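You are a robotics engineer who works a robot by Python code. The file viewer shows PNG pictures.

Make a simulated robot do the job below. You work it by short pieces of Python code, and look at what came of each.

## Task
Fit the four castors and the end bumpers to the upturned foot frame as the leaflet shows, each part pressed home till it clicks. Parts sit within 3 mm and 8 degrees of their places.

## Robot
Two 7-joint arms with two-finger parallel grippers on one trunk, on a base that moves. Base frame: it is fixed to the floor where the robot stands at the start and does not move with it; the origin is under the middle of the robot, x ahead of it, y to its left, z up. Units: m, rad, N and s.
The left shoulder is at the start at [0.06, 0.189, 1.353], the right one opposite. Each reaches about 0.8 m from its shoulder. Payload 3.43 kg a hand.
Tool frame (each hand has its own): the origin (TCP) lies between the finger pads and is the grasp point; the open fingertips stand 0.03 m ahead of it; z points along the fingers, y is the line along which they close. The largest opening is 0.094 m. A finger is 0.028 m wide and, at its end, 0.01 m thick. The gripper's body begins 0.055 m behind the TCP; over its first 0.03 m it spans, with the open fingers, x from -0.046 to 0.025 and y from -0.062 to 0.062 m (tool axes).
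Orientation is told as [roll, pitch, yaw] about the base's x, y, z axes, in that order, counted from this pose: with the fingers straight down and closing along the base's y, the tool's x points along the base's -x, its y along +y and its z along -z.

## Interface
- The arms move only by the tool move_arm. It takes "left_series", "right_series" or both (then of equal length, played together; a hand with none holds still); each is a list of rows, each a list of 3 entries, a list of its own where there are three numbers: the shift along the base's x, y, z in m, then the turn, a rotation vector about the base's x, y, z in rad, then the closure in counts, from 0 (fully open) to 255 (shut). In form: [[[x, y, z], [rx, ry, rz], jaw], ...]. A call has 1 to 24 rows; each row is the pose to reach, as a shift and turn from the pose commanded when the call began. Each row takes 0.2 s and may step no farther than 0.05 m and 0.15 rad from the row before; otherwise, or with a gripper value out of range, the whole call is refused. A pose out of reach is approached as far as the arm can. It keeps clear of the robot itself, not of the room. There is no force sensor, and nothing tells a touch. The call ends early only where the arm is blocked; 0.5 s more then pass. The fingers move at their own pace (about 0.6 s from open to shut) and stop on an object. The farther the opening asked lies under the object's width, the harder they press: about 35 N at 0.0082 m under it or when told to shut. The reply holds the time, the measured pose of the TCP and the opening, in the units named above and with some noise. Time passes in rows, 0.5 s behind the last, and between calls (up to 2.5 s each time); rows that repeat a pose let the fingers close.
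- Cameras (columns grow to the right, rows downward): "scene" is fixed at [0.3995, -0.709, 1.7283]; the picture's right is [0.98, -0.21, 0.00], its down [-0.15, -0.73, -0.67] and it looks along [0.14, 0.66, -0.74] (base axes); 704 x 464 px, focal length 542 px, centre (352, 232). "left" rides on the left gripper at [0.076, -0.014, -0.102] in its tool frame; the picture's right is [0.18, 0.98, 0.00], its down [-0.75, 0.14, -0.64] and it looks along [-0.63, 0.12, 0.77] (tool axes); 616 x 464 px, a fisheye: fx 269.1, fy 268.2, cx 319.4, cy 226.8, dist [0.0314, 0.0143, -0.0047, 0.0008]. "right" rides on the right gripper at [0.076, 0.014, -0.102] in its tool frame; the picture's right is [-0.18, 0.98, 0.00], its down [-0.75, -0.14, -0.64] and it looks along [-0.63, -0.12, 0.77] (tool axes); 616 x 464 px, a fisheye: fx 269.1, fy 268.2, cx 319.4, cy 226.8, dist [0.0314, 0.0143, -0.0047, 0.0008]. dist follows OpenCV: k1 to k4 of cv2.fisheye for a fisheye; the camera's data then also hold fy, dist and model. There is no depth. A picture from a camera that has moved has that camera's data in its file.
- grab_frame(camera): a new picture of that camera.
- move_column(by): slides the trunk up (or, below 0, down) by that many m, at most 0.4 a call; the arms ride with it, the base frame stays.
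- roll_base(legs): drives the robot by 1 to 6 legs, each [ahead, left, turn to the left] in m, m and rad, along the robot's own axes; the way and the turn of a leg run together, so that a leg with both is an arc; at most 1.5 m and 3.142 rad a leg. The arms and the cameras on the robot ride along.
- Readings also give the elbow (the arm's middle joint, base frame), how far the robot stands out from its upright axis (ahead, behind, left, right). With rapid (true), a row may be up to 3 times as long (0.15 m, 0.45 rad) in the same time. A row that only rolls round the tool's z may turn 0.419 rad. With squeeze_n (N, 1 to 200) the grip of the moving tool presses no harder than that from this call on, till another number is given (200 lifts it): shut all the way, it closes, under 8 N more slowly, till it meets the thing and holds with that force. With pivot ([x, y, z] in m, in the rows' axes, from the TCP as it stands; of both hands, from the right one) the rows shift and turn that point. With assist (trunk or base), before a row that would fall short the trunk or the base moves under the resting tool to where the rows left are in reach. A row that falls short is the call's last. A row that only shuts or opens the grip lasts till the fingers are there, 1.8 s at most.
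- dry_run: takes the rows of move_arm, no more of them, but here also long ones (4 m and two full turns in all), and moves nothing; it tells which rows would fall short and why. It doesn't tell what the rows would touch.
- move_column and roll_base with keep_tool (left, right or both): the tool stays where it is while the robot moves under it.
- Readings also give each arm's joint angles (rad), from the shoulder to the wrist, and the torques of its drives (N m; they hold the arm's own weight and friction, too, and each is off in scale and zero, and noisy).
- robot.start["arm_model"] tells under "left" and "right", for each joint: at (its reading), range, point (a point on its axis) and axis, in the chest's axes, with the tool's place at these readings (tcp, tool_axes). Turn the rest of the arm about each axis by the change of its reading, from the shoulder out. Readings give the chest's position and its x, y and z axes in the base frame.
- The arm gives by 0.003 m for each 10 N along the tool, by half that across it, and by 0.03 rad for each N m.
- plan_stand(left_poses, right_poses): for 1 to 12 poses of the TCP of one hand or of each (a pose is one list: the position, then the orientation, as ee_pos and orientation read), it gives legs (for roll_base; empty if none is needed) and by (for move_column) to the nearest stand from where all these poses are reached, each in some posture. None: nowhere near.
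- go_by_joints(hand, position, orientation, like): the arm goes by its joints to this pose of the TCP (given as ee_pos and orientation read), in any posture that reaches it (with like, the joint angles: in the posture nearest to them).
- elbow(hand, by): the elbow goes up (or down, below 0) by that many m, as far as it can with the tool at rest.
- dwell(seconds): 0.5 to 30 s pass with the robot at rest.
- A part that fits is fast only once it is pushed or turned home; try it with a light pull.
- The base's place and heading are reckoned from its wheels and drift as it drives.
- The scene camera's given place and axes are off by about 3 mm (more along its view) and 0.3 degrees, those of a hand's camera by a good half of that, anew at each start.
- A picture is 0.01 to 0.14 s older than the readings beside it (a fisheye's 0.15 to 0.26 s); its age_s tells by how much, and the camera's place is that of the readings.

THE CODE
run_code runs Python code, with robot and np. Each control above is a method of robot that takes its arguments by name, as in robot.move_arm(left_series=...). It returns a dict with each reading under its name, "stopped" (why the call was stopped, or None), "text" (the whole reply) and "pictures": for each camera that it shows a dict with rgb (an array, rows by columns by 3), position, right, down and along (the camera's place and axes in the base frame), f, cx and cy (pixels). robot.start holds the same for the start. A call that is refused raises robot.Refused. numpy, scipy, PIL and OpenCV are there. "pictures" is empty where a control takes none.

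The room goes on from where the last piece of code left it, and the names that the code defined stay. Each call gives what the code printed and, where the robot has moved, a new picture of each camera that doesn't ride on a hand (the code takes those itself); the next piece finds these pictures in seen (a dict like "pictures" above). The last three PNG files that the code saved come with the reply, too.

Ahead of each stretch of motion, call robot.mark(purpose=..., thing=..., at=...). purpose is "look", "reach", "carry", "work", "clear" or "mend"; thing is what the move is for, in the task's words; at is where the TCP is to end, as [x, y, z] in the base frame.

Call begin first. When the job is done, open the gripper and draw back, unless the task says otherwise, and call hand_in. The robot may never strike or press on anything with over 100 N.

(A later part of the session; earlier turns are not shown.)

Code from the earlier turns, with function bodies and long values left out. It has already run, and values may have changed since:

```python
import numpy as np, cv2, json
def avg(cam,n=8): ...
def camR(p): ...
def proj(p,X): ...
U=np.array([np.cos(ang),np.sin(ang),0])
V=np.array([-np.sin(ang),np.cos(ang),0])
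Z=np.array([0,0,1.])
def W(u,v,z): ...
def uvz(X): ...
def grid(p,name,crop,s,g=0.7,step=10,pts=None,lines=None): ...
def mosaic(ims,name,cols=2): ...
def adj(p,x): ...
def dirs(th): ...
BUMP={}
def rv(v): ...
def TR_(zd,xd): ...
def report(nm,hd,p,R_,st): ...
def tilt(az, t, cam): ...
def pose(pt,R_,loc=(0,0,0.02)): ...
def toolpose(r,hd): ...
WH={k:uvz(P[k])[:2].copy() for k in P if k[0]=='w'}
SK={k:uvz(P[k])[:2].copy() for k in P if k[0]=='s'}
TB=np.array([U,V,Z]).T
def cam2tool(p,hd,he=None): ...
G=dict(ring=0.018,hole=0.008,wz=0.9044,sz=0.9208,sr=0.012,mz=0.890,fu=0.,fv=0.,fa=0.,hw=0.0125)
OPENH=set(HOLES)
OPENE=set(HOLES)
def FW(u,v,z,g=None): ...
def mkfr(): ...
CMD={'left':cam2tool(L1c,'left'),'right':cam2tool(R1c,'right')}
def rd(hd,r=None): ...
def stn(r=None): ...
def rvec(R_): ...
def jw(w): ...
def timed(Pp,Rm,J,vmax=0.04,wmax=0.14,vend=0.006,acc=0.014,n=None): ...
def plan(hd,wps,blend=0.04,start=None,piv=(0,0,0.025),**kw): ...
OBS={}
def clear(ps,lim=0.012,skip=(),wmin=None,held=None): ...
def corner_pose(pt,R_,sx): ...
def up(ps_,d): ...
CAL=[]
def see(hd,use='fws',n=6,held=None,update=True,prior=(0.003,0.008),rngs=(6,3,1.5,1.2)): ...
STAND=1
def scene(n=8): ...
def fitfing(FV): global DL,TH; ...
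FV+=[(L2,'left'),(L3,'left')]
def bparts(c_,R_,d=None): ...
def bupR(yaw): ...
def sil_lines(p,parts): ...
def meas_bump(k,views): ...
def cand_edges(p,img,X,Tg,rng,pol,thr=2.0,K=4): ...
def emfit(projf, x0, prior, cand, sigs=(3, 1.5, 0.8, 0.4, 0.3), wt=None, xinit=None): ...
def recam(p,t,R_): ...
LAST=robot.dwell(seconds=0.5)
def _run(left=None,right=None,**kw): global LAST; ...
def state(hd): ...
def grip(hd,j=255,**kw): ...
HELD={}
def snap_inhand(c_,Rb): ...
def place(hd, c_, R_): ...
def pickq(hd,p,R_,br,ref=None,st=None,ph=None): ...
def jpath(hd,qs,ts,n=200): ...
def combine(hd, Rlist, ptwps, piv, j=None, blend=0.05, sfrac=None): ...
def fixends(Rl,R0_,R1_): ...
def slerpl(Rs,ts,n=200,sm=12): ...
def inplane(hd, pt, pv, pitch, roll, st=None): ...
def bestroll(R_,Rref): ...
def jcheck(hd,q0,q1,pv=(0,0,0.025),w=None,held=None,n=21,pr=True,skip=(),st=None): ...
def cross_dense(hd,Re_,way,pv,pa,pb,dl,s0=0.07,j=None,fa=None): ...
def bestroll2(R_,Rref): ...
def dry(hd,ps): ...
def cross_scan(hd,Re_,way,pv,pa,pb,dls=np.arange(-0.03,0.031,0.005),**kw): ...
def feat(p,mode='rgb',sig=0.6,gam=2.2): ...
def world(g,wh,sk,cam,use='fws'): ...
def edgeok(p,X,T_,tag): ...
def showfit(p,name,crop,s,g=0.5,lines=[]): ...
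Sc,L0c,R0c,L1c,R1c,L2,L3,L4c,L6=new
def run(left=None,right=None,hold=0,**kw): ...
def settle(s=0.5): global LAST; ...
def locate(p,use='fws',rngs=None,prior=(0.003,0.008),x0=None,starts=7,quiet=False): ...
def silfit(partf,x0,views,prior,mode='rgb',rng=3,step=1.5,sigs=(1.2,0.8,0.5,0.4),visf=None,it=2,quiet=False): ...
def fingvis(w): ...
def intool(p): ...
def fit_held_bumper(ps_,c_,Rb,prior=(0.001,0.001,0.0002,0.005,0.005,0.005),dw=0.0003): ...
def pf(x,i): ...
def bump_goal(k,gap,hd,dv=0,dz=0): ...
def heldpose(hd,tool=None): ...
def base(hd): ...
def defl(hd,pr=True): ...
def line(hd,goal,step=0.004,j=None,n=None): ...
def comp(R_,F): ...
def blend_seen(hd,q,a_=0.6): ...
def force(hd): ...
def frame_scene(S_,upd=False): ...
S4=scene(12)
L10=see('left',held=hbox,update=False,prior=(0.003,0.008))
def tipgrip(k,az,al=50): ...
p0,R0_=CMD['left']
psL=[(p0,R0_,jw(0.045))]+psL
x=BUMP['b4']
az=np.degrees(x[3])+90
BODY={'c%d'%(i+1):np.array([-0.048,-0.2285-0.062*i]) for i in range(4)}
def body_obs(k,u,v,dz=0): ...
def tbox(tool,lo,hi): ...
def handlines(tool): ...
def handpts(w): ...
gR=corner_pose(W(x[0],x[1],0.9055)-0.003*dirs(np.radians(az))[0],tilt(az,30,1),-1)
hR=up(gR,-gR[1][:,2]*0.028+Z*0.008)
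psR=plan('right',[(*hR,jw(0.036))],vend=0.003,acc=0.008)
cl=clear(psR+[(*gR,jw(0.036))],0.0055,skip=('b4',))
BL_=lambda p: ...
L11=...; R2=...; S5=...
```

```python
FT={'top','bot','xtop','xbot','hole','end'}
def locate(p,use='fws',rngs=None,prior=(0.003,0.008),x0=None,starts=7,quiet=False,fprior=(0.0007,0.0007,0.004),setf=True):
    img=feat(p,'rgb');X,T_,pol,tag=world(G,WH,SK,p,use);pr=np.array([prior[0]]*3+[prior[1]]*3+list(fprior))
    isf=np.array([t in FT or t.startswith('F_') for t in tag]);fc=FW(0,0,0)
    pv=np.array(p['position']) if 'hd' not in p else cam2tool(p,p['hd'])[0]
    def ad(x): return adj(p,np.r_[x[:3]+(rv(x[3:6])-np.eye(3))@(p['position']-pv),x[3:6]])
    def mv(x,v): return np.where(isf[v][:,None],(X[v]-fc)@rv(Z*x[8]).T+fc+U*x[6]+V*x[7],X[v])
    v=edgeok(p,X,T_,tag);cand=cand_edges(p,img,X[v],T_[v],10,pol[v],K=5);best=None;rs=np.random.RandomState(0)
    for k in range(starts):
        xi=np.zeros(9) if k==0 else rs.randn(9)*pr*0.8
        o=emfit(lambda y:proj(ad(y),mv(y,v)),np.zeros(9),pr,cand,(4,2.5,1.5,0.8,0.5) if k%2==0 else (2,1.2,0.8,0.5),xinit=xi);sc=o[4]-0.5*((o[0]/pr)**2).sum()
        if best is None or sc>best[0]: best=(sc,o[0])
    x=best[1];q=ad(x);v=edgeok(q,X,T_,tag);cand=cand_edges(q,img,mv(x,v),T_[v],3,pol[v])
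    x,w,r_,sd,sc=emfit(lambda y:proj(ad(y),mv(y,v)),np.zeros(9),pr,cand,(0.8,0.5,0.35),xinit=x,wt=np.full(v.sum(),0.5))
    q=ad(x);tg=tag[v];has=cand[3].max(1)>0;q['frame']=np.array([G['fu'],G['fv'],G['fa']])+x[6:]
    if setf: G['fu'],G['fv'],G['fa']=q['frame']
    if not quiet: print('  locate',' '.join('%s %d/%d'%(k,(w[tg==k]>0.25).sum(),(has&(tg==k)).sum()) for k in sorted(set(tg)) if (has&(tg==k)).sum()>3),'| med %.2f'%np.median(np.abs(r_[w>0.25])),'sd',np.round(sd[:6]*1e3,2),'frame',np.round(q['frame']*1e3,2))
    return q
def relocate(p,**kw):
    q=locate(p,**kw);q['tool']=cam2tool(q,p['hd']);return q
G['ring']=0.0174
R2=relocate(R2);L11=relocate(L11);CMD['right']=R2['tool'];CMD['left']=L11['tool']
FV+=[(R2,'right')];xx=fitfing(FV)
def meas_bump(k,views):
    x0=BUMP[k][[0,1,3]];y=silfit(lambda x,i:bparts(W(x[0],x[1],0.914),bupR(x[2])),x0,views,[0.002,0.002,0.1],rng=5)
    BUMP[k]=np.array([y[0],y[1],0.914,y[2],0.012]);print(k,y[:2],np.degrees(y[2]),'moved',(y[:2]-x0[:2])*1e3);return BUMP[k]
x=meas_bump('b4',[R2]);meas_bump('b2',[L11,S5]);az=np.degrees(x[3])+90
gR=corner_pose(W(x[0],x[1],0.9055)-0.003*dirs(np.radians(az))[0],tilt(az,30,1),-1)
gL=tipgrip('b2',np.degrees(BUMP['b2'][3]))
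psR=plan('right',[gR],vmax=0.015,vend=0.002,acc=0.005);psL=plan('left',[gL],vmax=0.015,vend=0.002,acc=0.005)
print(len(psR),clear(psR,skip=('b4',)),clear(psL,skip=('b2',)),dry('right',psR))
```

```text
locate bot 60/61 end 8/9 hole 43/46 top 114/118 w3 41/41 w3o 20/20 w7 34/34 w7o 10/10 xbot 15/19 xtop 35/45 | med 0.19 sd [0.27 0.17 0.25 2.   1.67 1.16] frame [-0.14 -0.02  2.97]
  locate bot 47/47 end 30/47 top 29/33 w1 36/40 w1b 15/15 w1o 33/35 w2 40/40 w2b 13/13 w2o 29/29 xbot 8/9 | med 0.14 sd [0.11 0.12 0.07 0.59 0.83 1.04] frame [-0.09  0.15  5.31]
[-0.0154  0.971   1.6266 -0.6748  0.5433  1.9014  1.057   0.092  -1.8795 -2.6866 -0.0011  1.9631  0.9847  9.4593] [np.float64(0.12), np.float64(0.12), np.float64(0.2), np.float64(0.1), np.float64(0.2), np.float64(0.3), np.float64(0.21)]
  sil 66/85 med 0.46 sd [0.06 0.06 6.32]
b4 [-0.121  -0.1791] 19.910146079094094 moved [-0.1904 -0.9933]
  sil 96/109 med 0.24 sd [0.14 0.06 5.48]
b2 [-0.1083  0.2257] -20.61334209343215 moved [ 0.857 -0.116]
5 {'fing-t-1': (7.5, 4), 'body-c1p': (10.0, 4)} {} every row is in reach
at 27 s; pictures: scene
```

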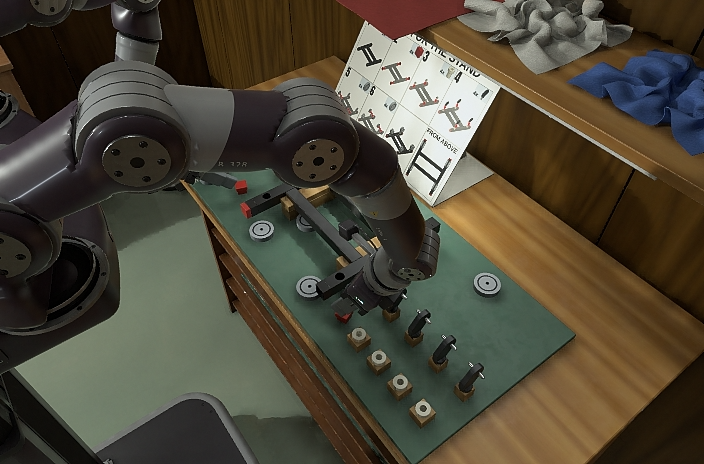

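```python
def see(hd,use='fws',n=6,held=None,update=True,prior=(0.003,0.008),**kw):
    p=avg(hd,n);p['hd']=hd;p['w']=LAST[hd+'_gripper_width'];p['raw']=(p['position'].copy(),camR(p));p['opene']=set(OPENE);p['openh']=set(OPENH)
    if held: p['held']=held
    t,R_=CMD[hd];p=recam(p,t,R_)
    q=locate(p,use,prior=prior,**kw);tv,Rv=cam2tool(q,hd);pv=np.array([0,0,0.025]);tm,Rm=rd(hd)
    print('  seen-cmd mm',np.round((tv+Rv@pv-t-R_@pv)@TB*1e3,2),'mrad',np.round(rvec(Rv@R_.T)@TB*1e3),'| seen-read',np.round((tv-tm)@TB*1e3,1),np.round(rvec(Rv@Rm.T)@TB*1e3))
    CAL.append(dict(hd=hd,cam=(q['position'].copy(),camR(q)),read=toolpose(LAST,hd),stand=STAND,q=LAST[hd+'_joint angles']))
    q['tool']=(tv,Rv)
    if update: CMD[hd]=(tv,Rv)
    return q
run(left=psL,right=psR)
run(left=[(*CMD['left'],255)],right=[(*CMD['right'],255)]);settle()
R3=see('right',prior=(0.0015,0.005));L12=see('left',prior=(0.0015,0.005))
for hd,p,k in(('right',R3,'b4'),('left',L12,'b2')):
    t,R_=p['tool'];x=BUMP[k];c_,Rb=snap_inhand(R_.T@(W(*x[:3])-t),R_.T@bupR(x[3]))
    c_,Rb,qs=fit_held_bumper([p],c_,Rb,prior=(0.001,0.001,0.0003,0.005,0.005,0.005));HELD[hd]=(c_,Rb);print(hd,c_,Rb[:,2],'corner z',[uvz(t+R_@np.array([s*0.014,0,0.03]))[2] for s in(1,-1)])
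    p['im']=grid(qs[0],None,(270,130,370,235),7,g=0.5,lines=sil_lines(qs[0],bparts(c_,Rb)))
mosaic([R3['im'],L12['im']],'a.png')
```

```text
left t=28.0 uvz [-0.1253  0.2314  0.933 ] read-cmd mm [ 1.2 -1.2  0. ] mrad [-4.  5. -1.] w 0.0406 q [ 0.23  1.45  0.22  1.92 -0.47 -1.26 -0.26] chest z 1.3572
right t=28.0 uvz [-0.1183 -0.187   0.9402] read-cmd mm [ 0.7 -2.4  1.7] mrad [-11.   1.   3.] w 0.036 q [0.34 1.19 0.5  1.09 0.57 0.78 0.4 ] chest z 1.3572
left t=28.8 uvz [-0.1256  0.231   0.9331] read-cmd mm [ 0.9 -1.6  0.1] mrad [-4.  5. -1.] w 0.0238 q [ 0.23  1.45  0.22  1.92 -0.47 -1.26 -0.26] chest z 1.3572
right t=28.8 uvz [-0.1184 -0.187   0.9403] read-cmd mm [ 0.5 -2.4  1.8] mrad [-11.   2.   4.] w 0.0237 q [0.34 1.19 0.5  1.09 0.57 0.78 0.4 ] chest z 1.3572
  locate bot 42/43 end 7/7 hole 22/28 top 96/96 w3 39/39 w3o 20/20 w7 34/34 w7b 6/6 w7o 19/19 xbot 7/9 xtop 19/23 | med 0.15 sd [0.26 0.12 0.23 2.06 2.05 1.13] frame [-0.89 -0.12  4.45]
  seen-cmd mm [ 0.18 -2.06  0.45] mrad [ 4. -8.  0.] | seen-read [-0.5  0.3 -1.4] [ 15. -10.  -4.]
  locate bot 34/39 w1 34/40 w1b 15/15 w1o 30/31 w2b 13/13 w2o 36/36 w5b 6/6 w5o 3/5 xbot 6/6 | med 0.09 sd [0.12 0.13 0.06 0.64 0.99 1.43] frame [-0.89  0.07  3.7 ]
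  seen-cmd mm [ 0.17 -1.24  0.54] mrad [-3.  4.  1.] | seen-read [-0.7  0.4  0.4] [ 1. -2.  2.]
  sil 68/77 med 0.24 sd [0.04 0.08 0.3  4.94 4.98 3.69 0.04]
  inhand d [  0.15  -0.3   -0.02   0.61   0.97 -12.81   0.22]
right [-0.0055 -0.0003  0.0256] [-0.4998 -0.0006  0.8661] corner z [np.float64(0.9199594396886641), np.float64(0.9059413903856299)]
  sil 62/95 med 0.21 sd [0.66 0.1  0.15 3.93 4.11 4.34 0.07]
  inhand d [-1.04  0.63 -0.11  2.1   5.04 -4.66 -0.19]
left [0.0021 0.0006 0.0278] [ 0.7678 -0.0021  0.6407] corner z [np.float64(0.903547974306465), np.float64(0.9249552119097573)]
at 29 s; pictures: scene, a.png
```

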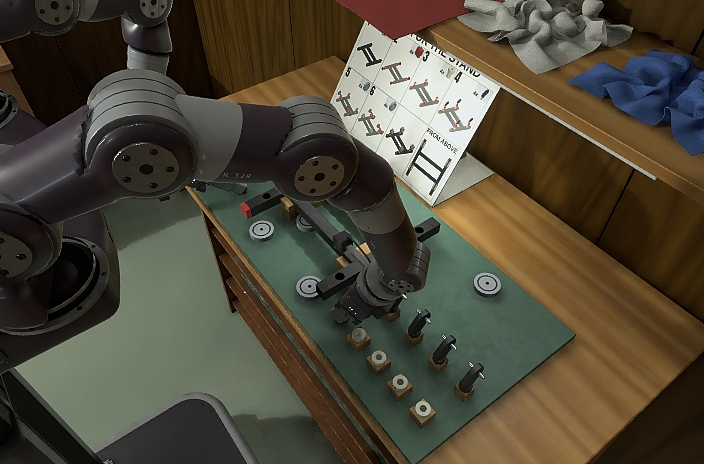

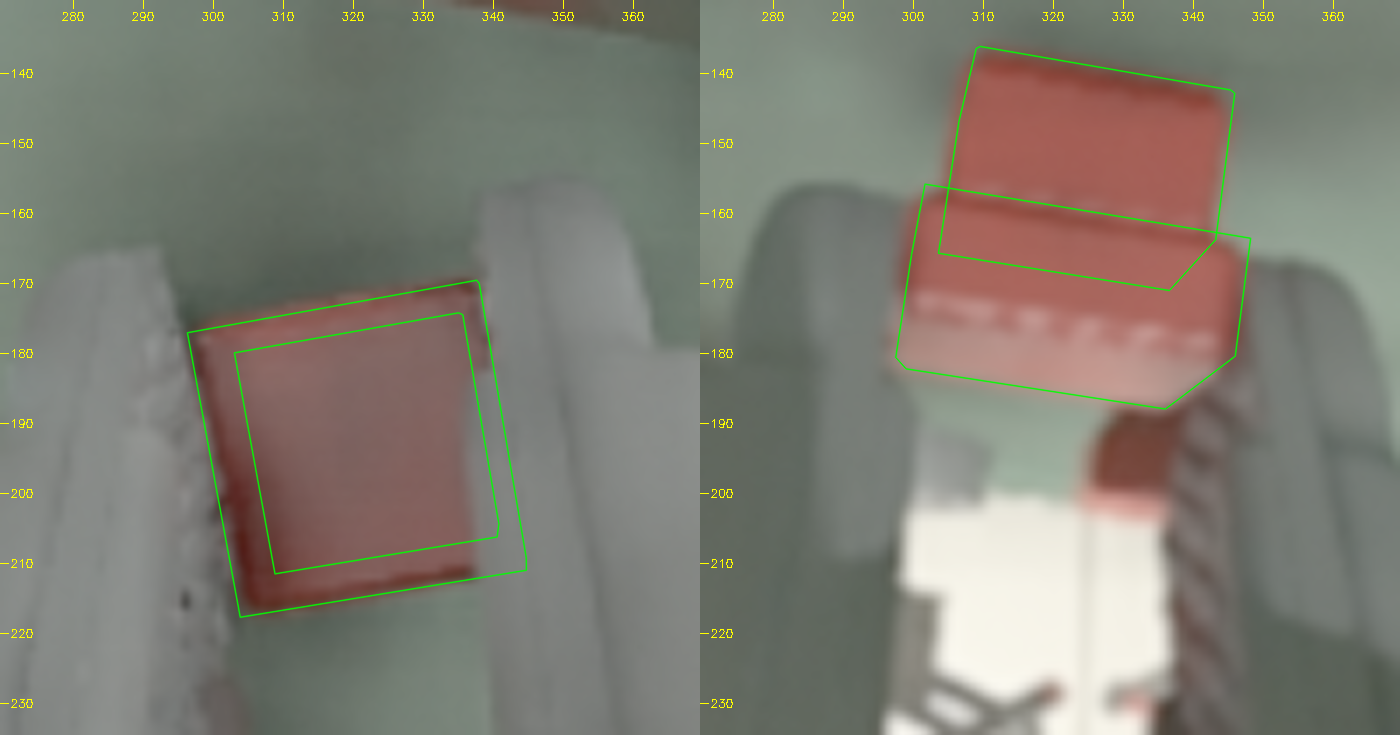

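```python
del BUMP['b4'],BUMP['b2']
hd='right';pv=HELD[hd][0];hb=np.concatenate(bparts(*HELD[hd]));p0=heldpose(hd)[0]
pre=bump_goal('NR',0.022,hd);p1=pre[0]+pre[1]@pv+Z*0.028
way=[(0.18,p0+Z*0.03-V*0.003),(0.5,W(-0.155,-0.168,0.968)),(1,p1)]
report('pre',hd,*up(pre,Z*0.028),stn())
for pa,pb in((-10,35),(0,35),(5,40)): cross_scan(hd,pre[1],way,pv,pa,pb)
ps=timed(*cross_dense(hd,pre[1],way,pv,0,35,0.0),vend=0.003,wmax=0.145);print(clear(ps,wmin=0.0237,held=hb))
```

```text
pre right 
     ph 205..232 best 212 mg 0.36 q=[-0.09  0.97  1.3   1.44  0.07 -1.62  0.06] chest 0.030
-10 35 17 ++++++.......
0 35 16 ++++++++++...
5 40 16 .++++++++++++
{}
at 29 s; pictures: scene
```

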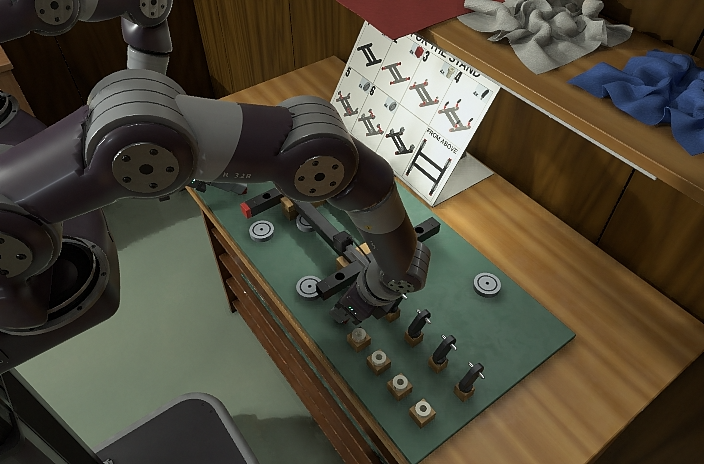

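```python
ps=timed(*cross_dense(hd,pre[1],way,pv,0,35,-0.008),vend=0.003,wmax=0.145);print(dry(hd,ps))
robot.mark(purpose='carry',thing='end bumper',at=bump_goal('NR',0.0,hd)[0].tolist())
run(right=ps);settle()
hbox=[(hb.min(0)+0.002,hb.max(0)-0.002)]
R4=see(hd,held=hbox,prior=(0.004,0.012))
c2,R2_,qs=fit_held_bumper([R4],*HELD[hd]);print(c2)
c_,R_=heldpose(hd);print('head',uvz(c_),'axis',R_[:,2]@TB)
showfit(R4,'a.png',(220,60,490,235),6,lines=sil_lines(R4,bparts(c_,R_)))
```

```text
every row is in reach
right t=33.1 uvz [-0.1957 -0.1309  0.9694] read-cmd mm [ 1.6 -0.4  0.5] mrad [ -3.  -7. -13.] w 0.0237 q [-0.11  1.02  1.21  1.51  0.11 -1.65  0.08] chest z 1.3563
  locate bot 17/17 end 28/36 s1 24/24 s2 23/24 s3 23/24 s4 24/24 w2b 9/9 w2o 24/24 w3 40/40 w3b 11/11 w3o 36/36 w5b 13/15 w5o 34/36 xbot 23/26 | med 0.18 sd [0.19 0.19 0.1  0.4  0.98 1.31] frame [-1.74  0.08 -0.21]
  seen-cmd mm [1.28 1.41 0.87] mrad [ -1.  -7. -14.] | seen-read [-0.3  2.3  0.1] [ 2. -2.  2.]
  sil 74/74 med 0.20 sd [0.04 0.07 0.2  4.93 4.98 3.55 0.04]
  inhand d [ 0.39  0.23  0.01  0.04 -0.88  1.98 -0.16]
[-0.0052 -0.0001  0.0258]
head [-0.1712 -0.1292  0.9618] axis [ 0.9999 -0.01    0.0066]
at 34 s; pictures: scene, a.png
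```

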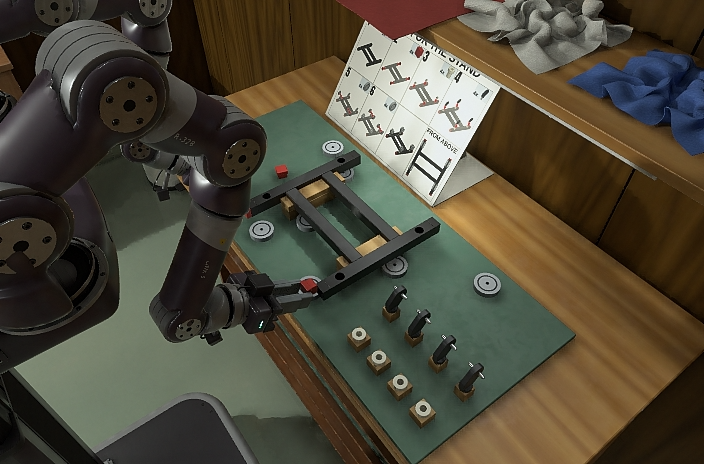

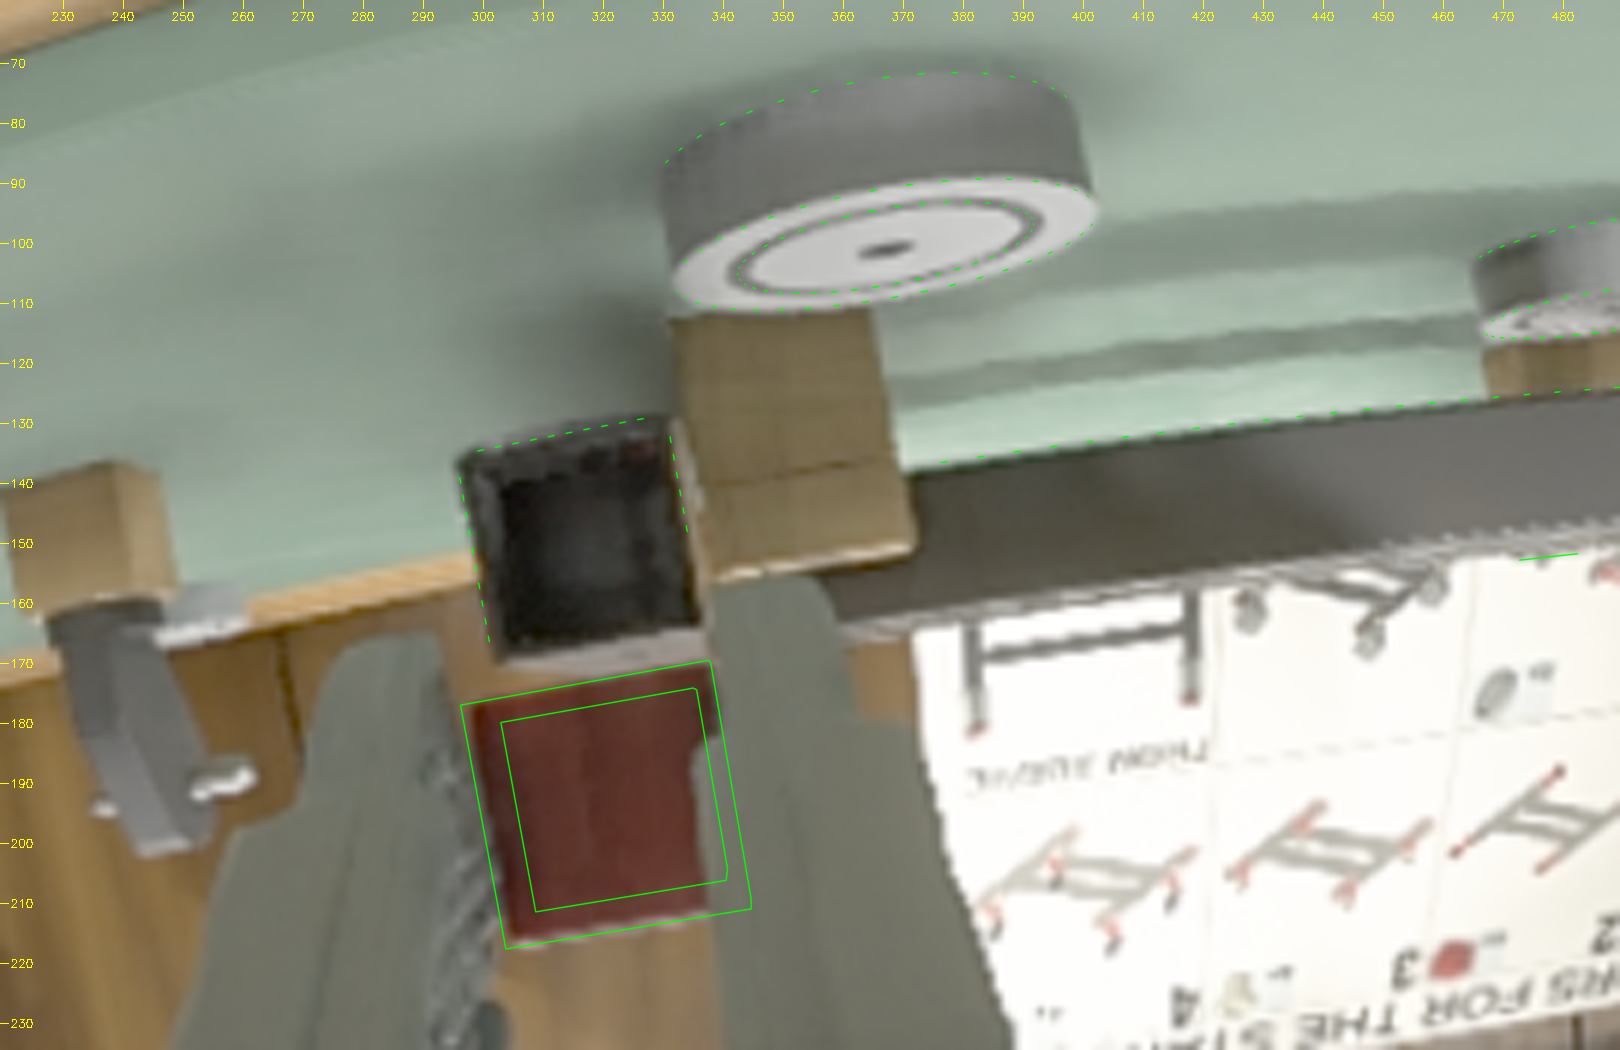

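```python
G['fu'],G['fv'],G['fa']=-0.0004,0.0,0.003
S6=scene();y=frame_scene(S6);G['fu'],G['fv'],G['fa']=y
R4=relocate(R4,fprior=(0.0003,0.0003,0.001));CMD[hd]=R4['tool']
c2,R2_,qs=fit_held_bumper([R3,R4],*HELD[hd]);HELD[hd]=(c2,R2_)
g1=bump_goal('NR',0.0145,hd)
ps=plan(hd,[up(g1,-U*0.005+Z*0.002),g1],blend=0.02,vmax=0.012,vend=0.001,acc=0.004);print(len(ps),clear(ps,wmin=0.0235,held=hb))
run(right=ps);settle()
R5=see(hd,held=hbox,update=False,prior=(0.0015,0.004),fprior=(0.0002,0.0002,0.001))
c_,R_=heldpose(hd,R5['tool']);print('head',uvz(c_),'axis',R_[:,2]@TB,'target',uvz(FW(-0.1645,-0.13,0.9329)))
S7=scene()
mosaic([grid(S7,None,(285,265,345,315),14,lines=sil_lines(S7,bparts(c_,R_))+mkfr()),showfit(R5,None,(260,100,420,240),5,lines=sil_lines(R5,bparts(c_,R_)))],'a.png')
```

```text
frame by scene (mm,mrad) [-0.26  0.11  2.59] 652 [0.07 0.06 0.5 ]
  locate bot 17/17 end 24/36 s1 24/24 s2 23/24 s3 23/24 s4 24/24 w2b 9/9 w2o 24/24 w3 40/40 w3b 11/11 w3o 36/36 w5b 13/16 w5o 34/36 xbot 23/26 | med 0.18 sd [0.19 0.18 0.1  0.39 0.97 1.28] frame [-0.51  0.15  2.24]
  sil 133/154 med 0.27 sd [0.03 0.06 0.2  4.95 4.97 3.05 0.03]
  inhand d [-0.08  0.61 -0.01 -0.79 -0.67 -0.84  0.33]
5 {'held-t-1': (2.7, 4)}
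right t=35.1 uvz [-0.1914 -0.1321  0.9417] read-cmd mm [-1.8 -1.4  0.9] mrad [1. 1. 3.] w 0.0237 q [-0.06  1.13  1.18  1.4   0.04 -1.62  0.04] chest z 1.3563
  locate bot 11/18 s1 16/24 s2 13/24 s3 12/21 s4 12/24 w2b 11/11 w2o 28/28 w3b 11/15 w3o 34/35 w5b 13/14 w5o 31/36 w7b 11/11 w7o 13/14 xbot 23/25 | med 0.20 sd [0.37 0.36 0.09 0.4  0.81 2.31] frame [-0.52  0.15  2.23]
  seen-cmd mm [-0.51 -0.28  0.2 ] mrad [ 4. -1.  7.] | seen-read [ 1.3  1.  -0.7] [ 3. -2.  3.]
head [-0.1652 -0.1305  0.9331] axis [1.     0.0091 0.0012] target [-0.1647 -0.1302  0.9329]
at 36 s; pictures: scene, a.png
```

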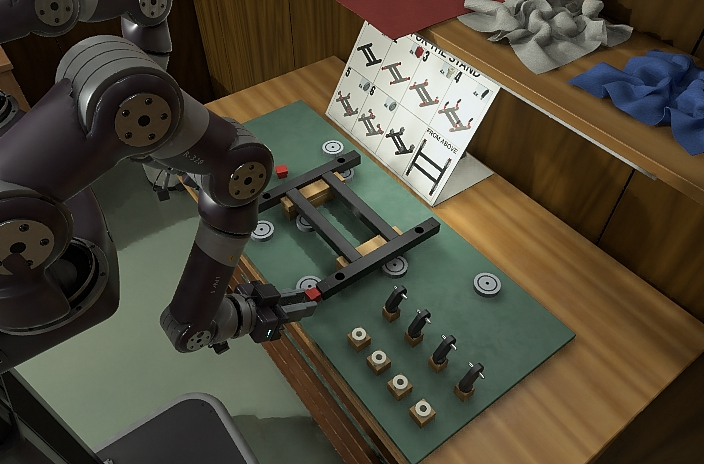

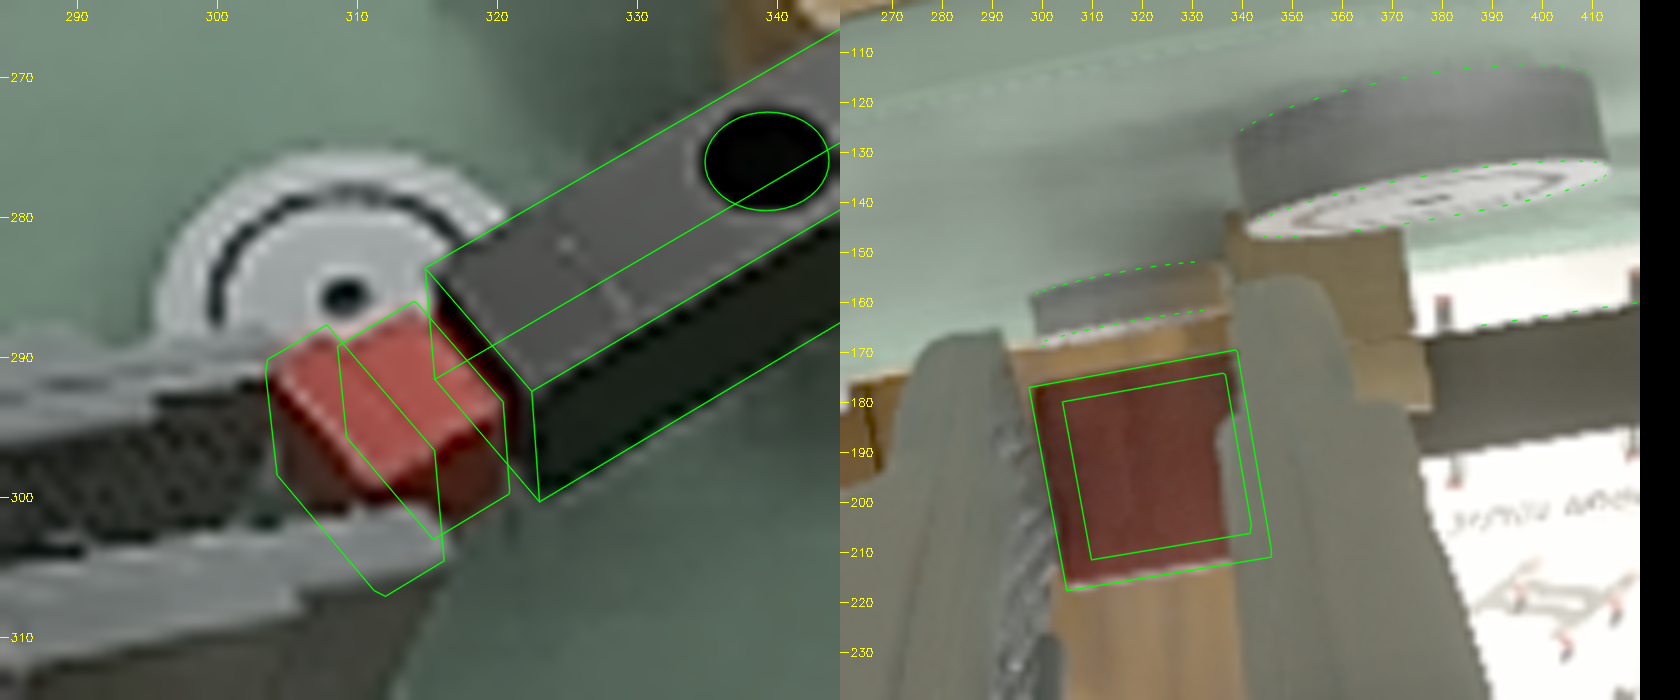

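```python
HELD[hd]=(HELD[hd][0]-np.array([0,0.00025,0]),HELD[hd][1])
def enter(hd,goal,ax,lim=0.0016,step=0.003):
    base(hd);run(**{hd:line(hd,goal,step)});d=defl(hd);F=force(hd);print('   force',np.round(F,1));return -(d@ax)<lim
def press(hd,seat,ax,Fp=17,Fq=12,step=0.004,pull=True):
    run(**{hd:line(hd,up(seat,comp(seat[1],Fp*ax)),step)});d=defl(hd);F=force(hd);ta=rd(hd)[0]
    short=(seat[0]-CMD[hd][0]-d)@ax;print('   pressed: force',np.round(F,1),'short of seat mm %.1f'%(short*1e3))
    if short>0.0018 or not pull: return False
    seatm=(CMD[hd][0]+d,seat[1])
    run(**{hd:line(hd,up(seatm,comp(seat[1],-Fq*ax)),0.005)});d=defl(hd);F=force(hd);back=(ta-rd(hd)[0])@ax
    print('   pulled: force',np.round(F,1),'followed mm %.1f of %.1f'%(back*1e3,comp(seat[1],Fq*ax)@ax*1e3));return back
blend_seen(hd,R5,0.5)
robot.mark(purpose='work',thing='end bumper',at=bump_goal('NR',0.0,hd)[0].tolist())
if enter(hd,bump_goal('NR',0.007,hd),U): press(hd,bump_goal('NR',0.0,hd),U)
S8=scene();y=frame_scene(S8);G['fu'],G['fv'],G['fa']=y
grid(S8,'a.png',(285,265,345,315),14,lines=sil_lines(S8,bparts(FW(-0.15,-0.13,0.933),TR_(U,Z))))
```

```text
right t=37.1 uvz [-0.1823 -0.1332  0.9407] read-cmd mm [-0.2 -2.8 -0.1] mrad [ 0. -2. -2.] w 0.0237 q [-0.07  1.13  1.16  1.39  0.06 -1.59  0.05] chest z 1.3555
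   defl uvz mm [ 1.4 -1.5 -0.9] mrad [ 1. -4. -2.] w 0.0237 dtau [ 0.1  0.2  0.2 -0.1  0.3  0.5  0. ]
   force [ 0.7 -0.6 -1.9]
right t=38.1 uvz [-0.1746 -0.1331  0.9399] read-cmd mm [-3.9 -2.7  0.2] mrad [-0. -8. -0.] w 0.0237 q [-0.06  1.14  1.15  1.38  0.05 -1.57  0.04] chest z 1.3561
   defl uvz mm [-2.3 -1.4 -0.6] mrad [  1. -10.  -0.] w 0.0237 dtau [ 0.8 -0.1 -1.1 -1.6  0.2  1.6  0.1]
   pressed: force [ 6.7 -1.7 -9.3] short of seat mm -2.1
right t=38.6 uvz [-0.1746 -0.1331  0.94  ] read-cmd mm [ 1.6 -1.3  0.1] mrad [ 0. -9.  2.] w 0.0237 q [-0.05  1.13  1.15  1.38  0.04 -1.58  0.04] chest z 1.3553
   defl uvz mm [ 3.1  0.  -0.7] mrad [  1. -11.   2.] w 0.0237 dtau [1.7 1.4 1.4 1.  1.  1.5 0.1]
   pulled: force [-0.6 -4.9 -4.4] followed mm 0.0 of 3.1
  frame by scene (mm,mrad) [0.04 0.21 4.41] 634 [0.07 0.06 0.51]
at 39 s; pictures: scene, a.png
```

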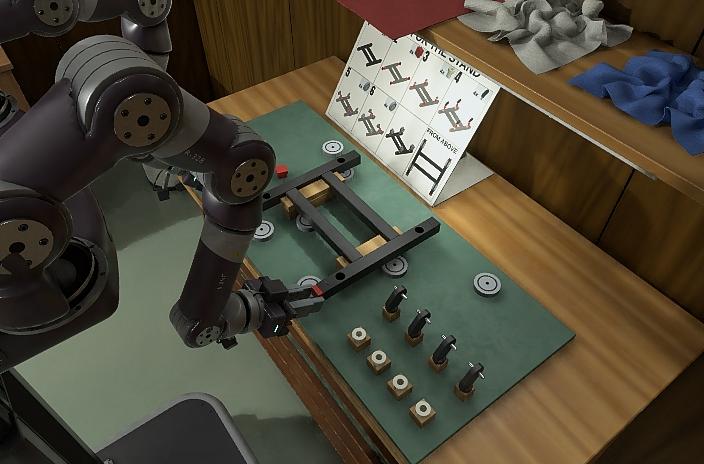

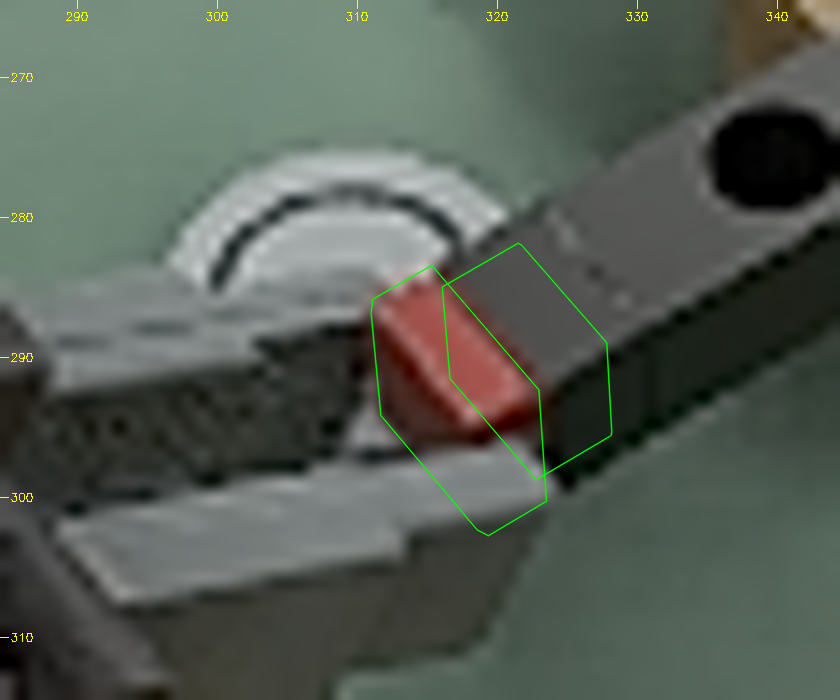

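```python
run(right=line(hd,up(CMD[hd],comp(CMD[hd][1],-7*U))));defl(hd);print(force(hd))
S9=scene(12);y=frame_scene(S9);G['fu'],G['fv'],G['fa']=y
D=dict(S9);D['rgb']=128+3*(S9['rgb']-S8['rgb'])
mosaic([grid(S9,None,(300,270,345,305),14,lines=sil_lines(S9,bparts(FW(-0.15,-0.13,0.933),TR_(U,Z)))[:1]),grid(D,None,(300,270,345,305),14,g=1)],'a.png')
```

```text
right t=39.1 uvz [-0.176  -0.1324  0.9398] read-cmd mm [ 2.  -0.6 -0.6] mrad [-0. -8. -0.] w 0.0237 q [-0.06  1.13  1.16  1.38  0.04 -1.58  0.04] chest z 1.3552
   defl uvz mm [ 3.5  0.7 -1.3] mrad [  1. -10.  -0.] w 0.0237 dtau [0.8 1.7 2.  1.9 1.4 1.  0.2]
[-3.778  -3.7368 -0.8554]
  frame by scene (mm,mrad) [-0.3  -0.02  2.09] 641 [0.07 0.06 0.5 ]
at 39 s; pictures: scene, a.png
```

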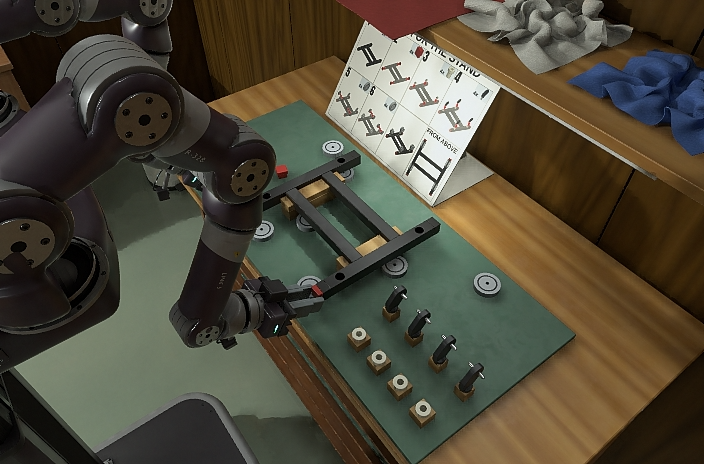

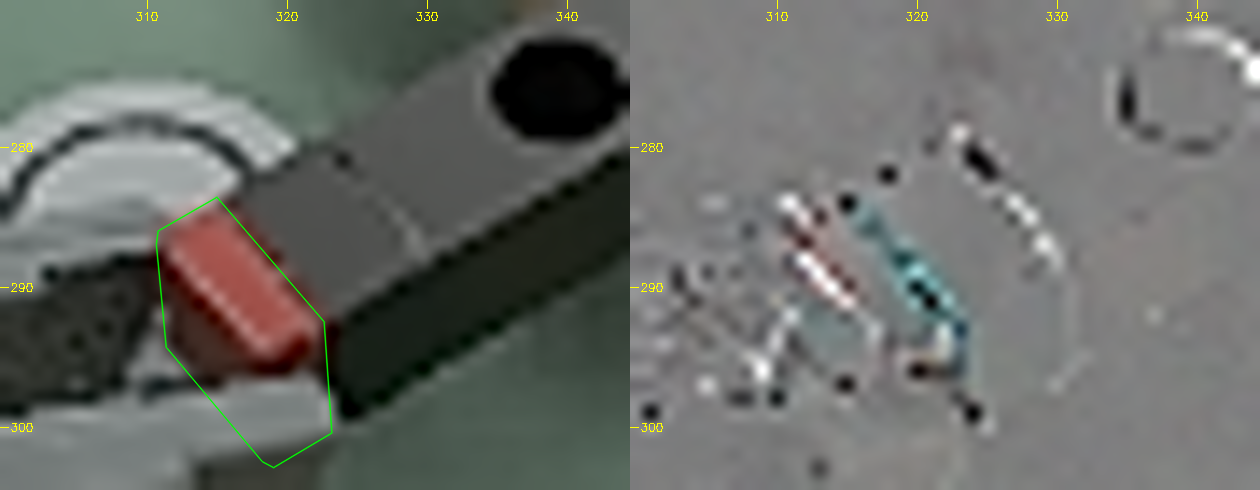

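```python
sh=[np.array([W(0.16,v,1.275) for v in np.linspace(-0.6,0.7,40)])]
cl=[(np.array([W(0.092,v,1.30) for v in np.linspace(-0.03,0.5,20)]),(255,0,255))]
mosaic([grid(L12,None,(0,200,616,464),2,step=20,g=0.5,lines=sh+cl),grid(R4,None,(0,200,616,464),2,step=20,g=0.5,lines=sh+cl)],'a.png',1)
mosaic([grid(L3,None,(0,0,616,464),1,step=40,g=0.5,lines=sh+cl),grid(R2,None,(0,0,616,464),1,step=40,g=0.5,lines=sh+cl),grid(L1c,None,(0,0,616,464),1,step=40,g=0.5,lines=sh+cl),grid(R1c,None,(0,0,616,464),1,step=40,g=0.5,lines=sh+cl)],'b.png',2)
grid(Sc,'c.png',(320,0,520,80),7,g=0.6)
```

```text
at 39 s; pictures: a.png, b.png, c.png
```

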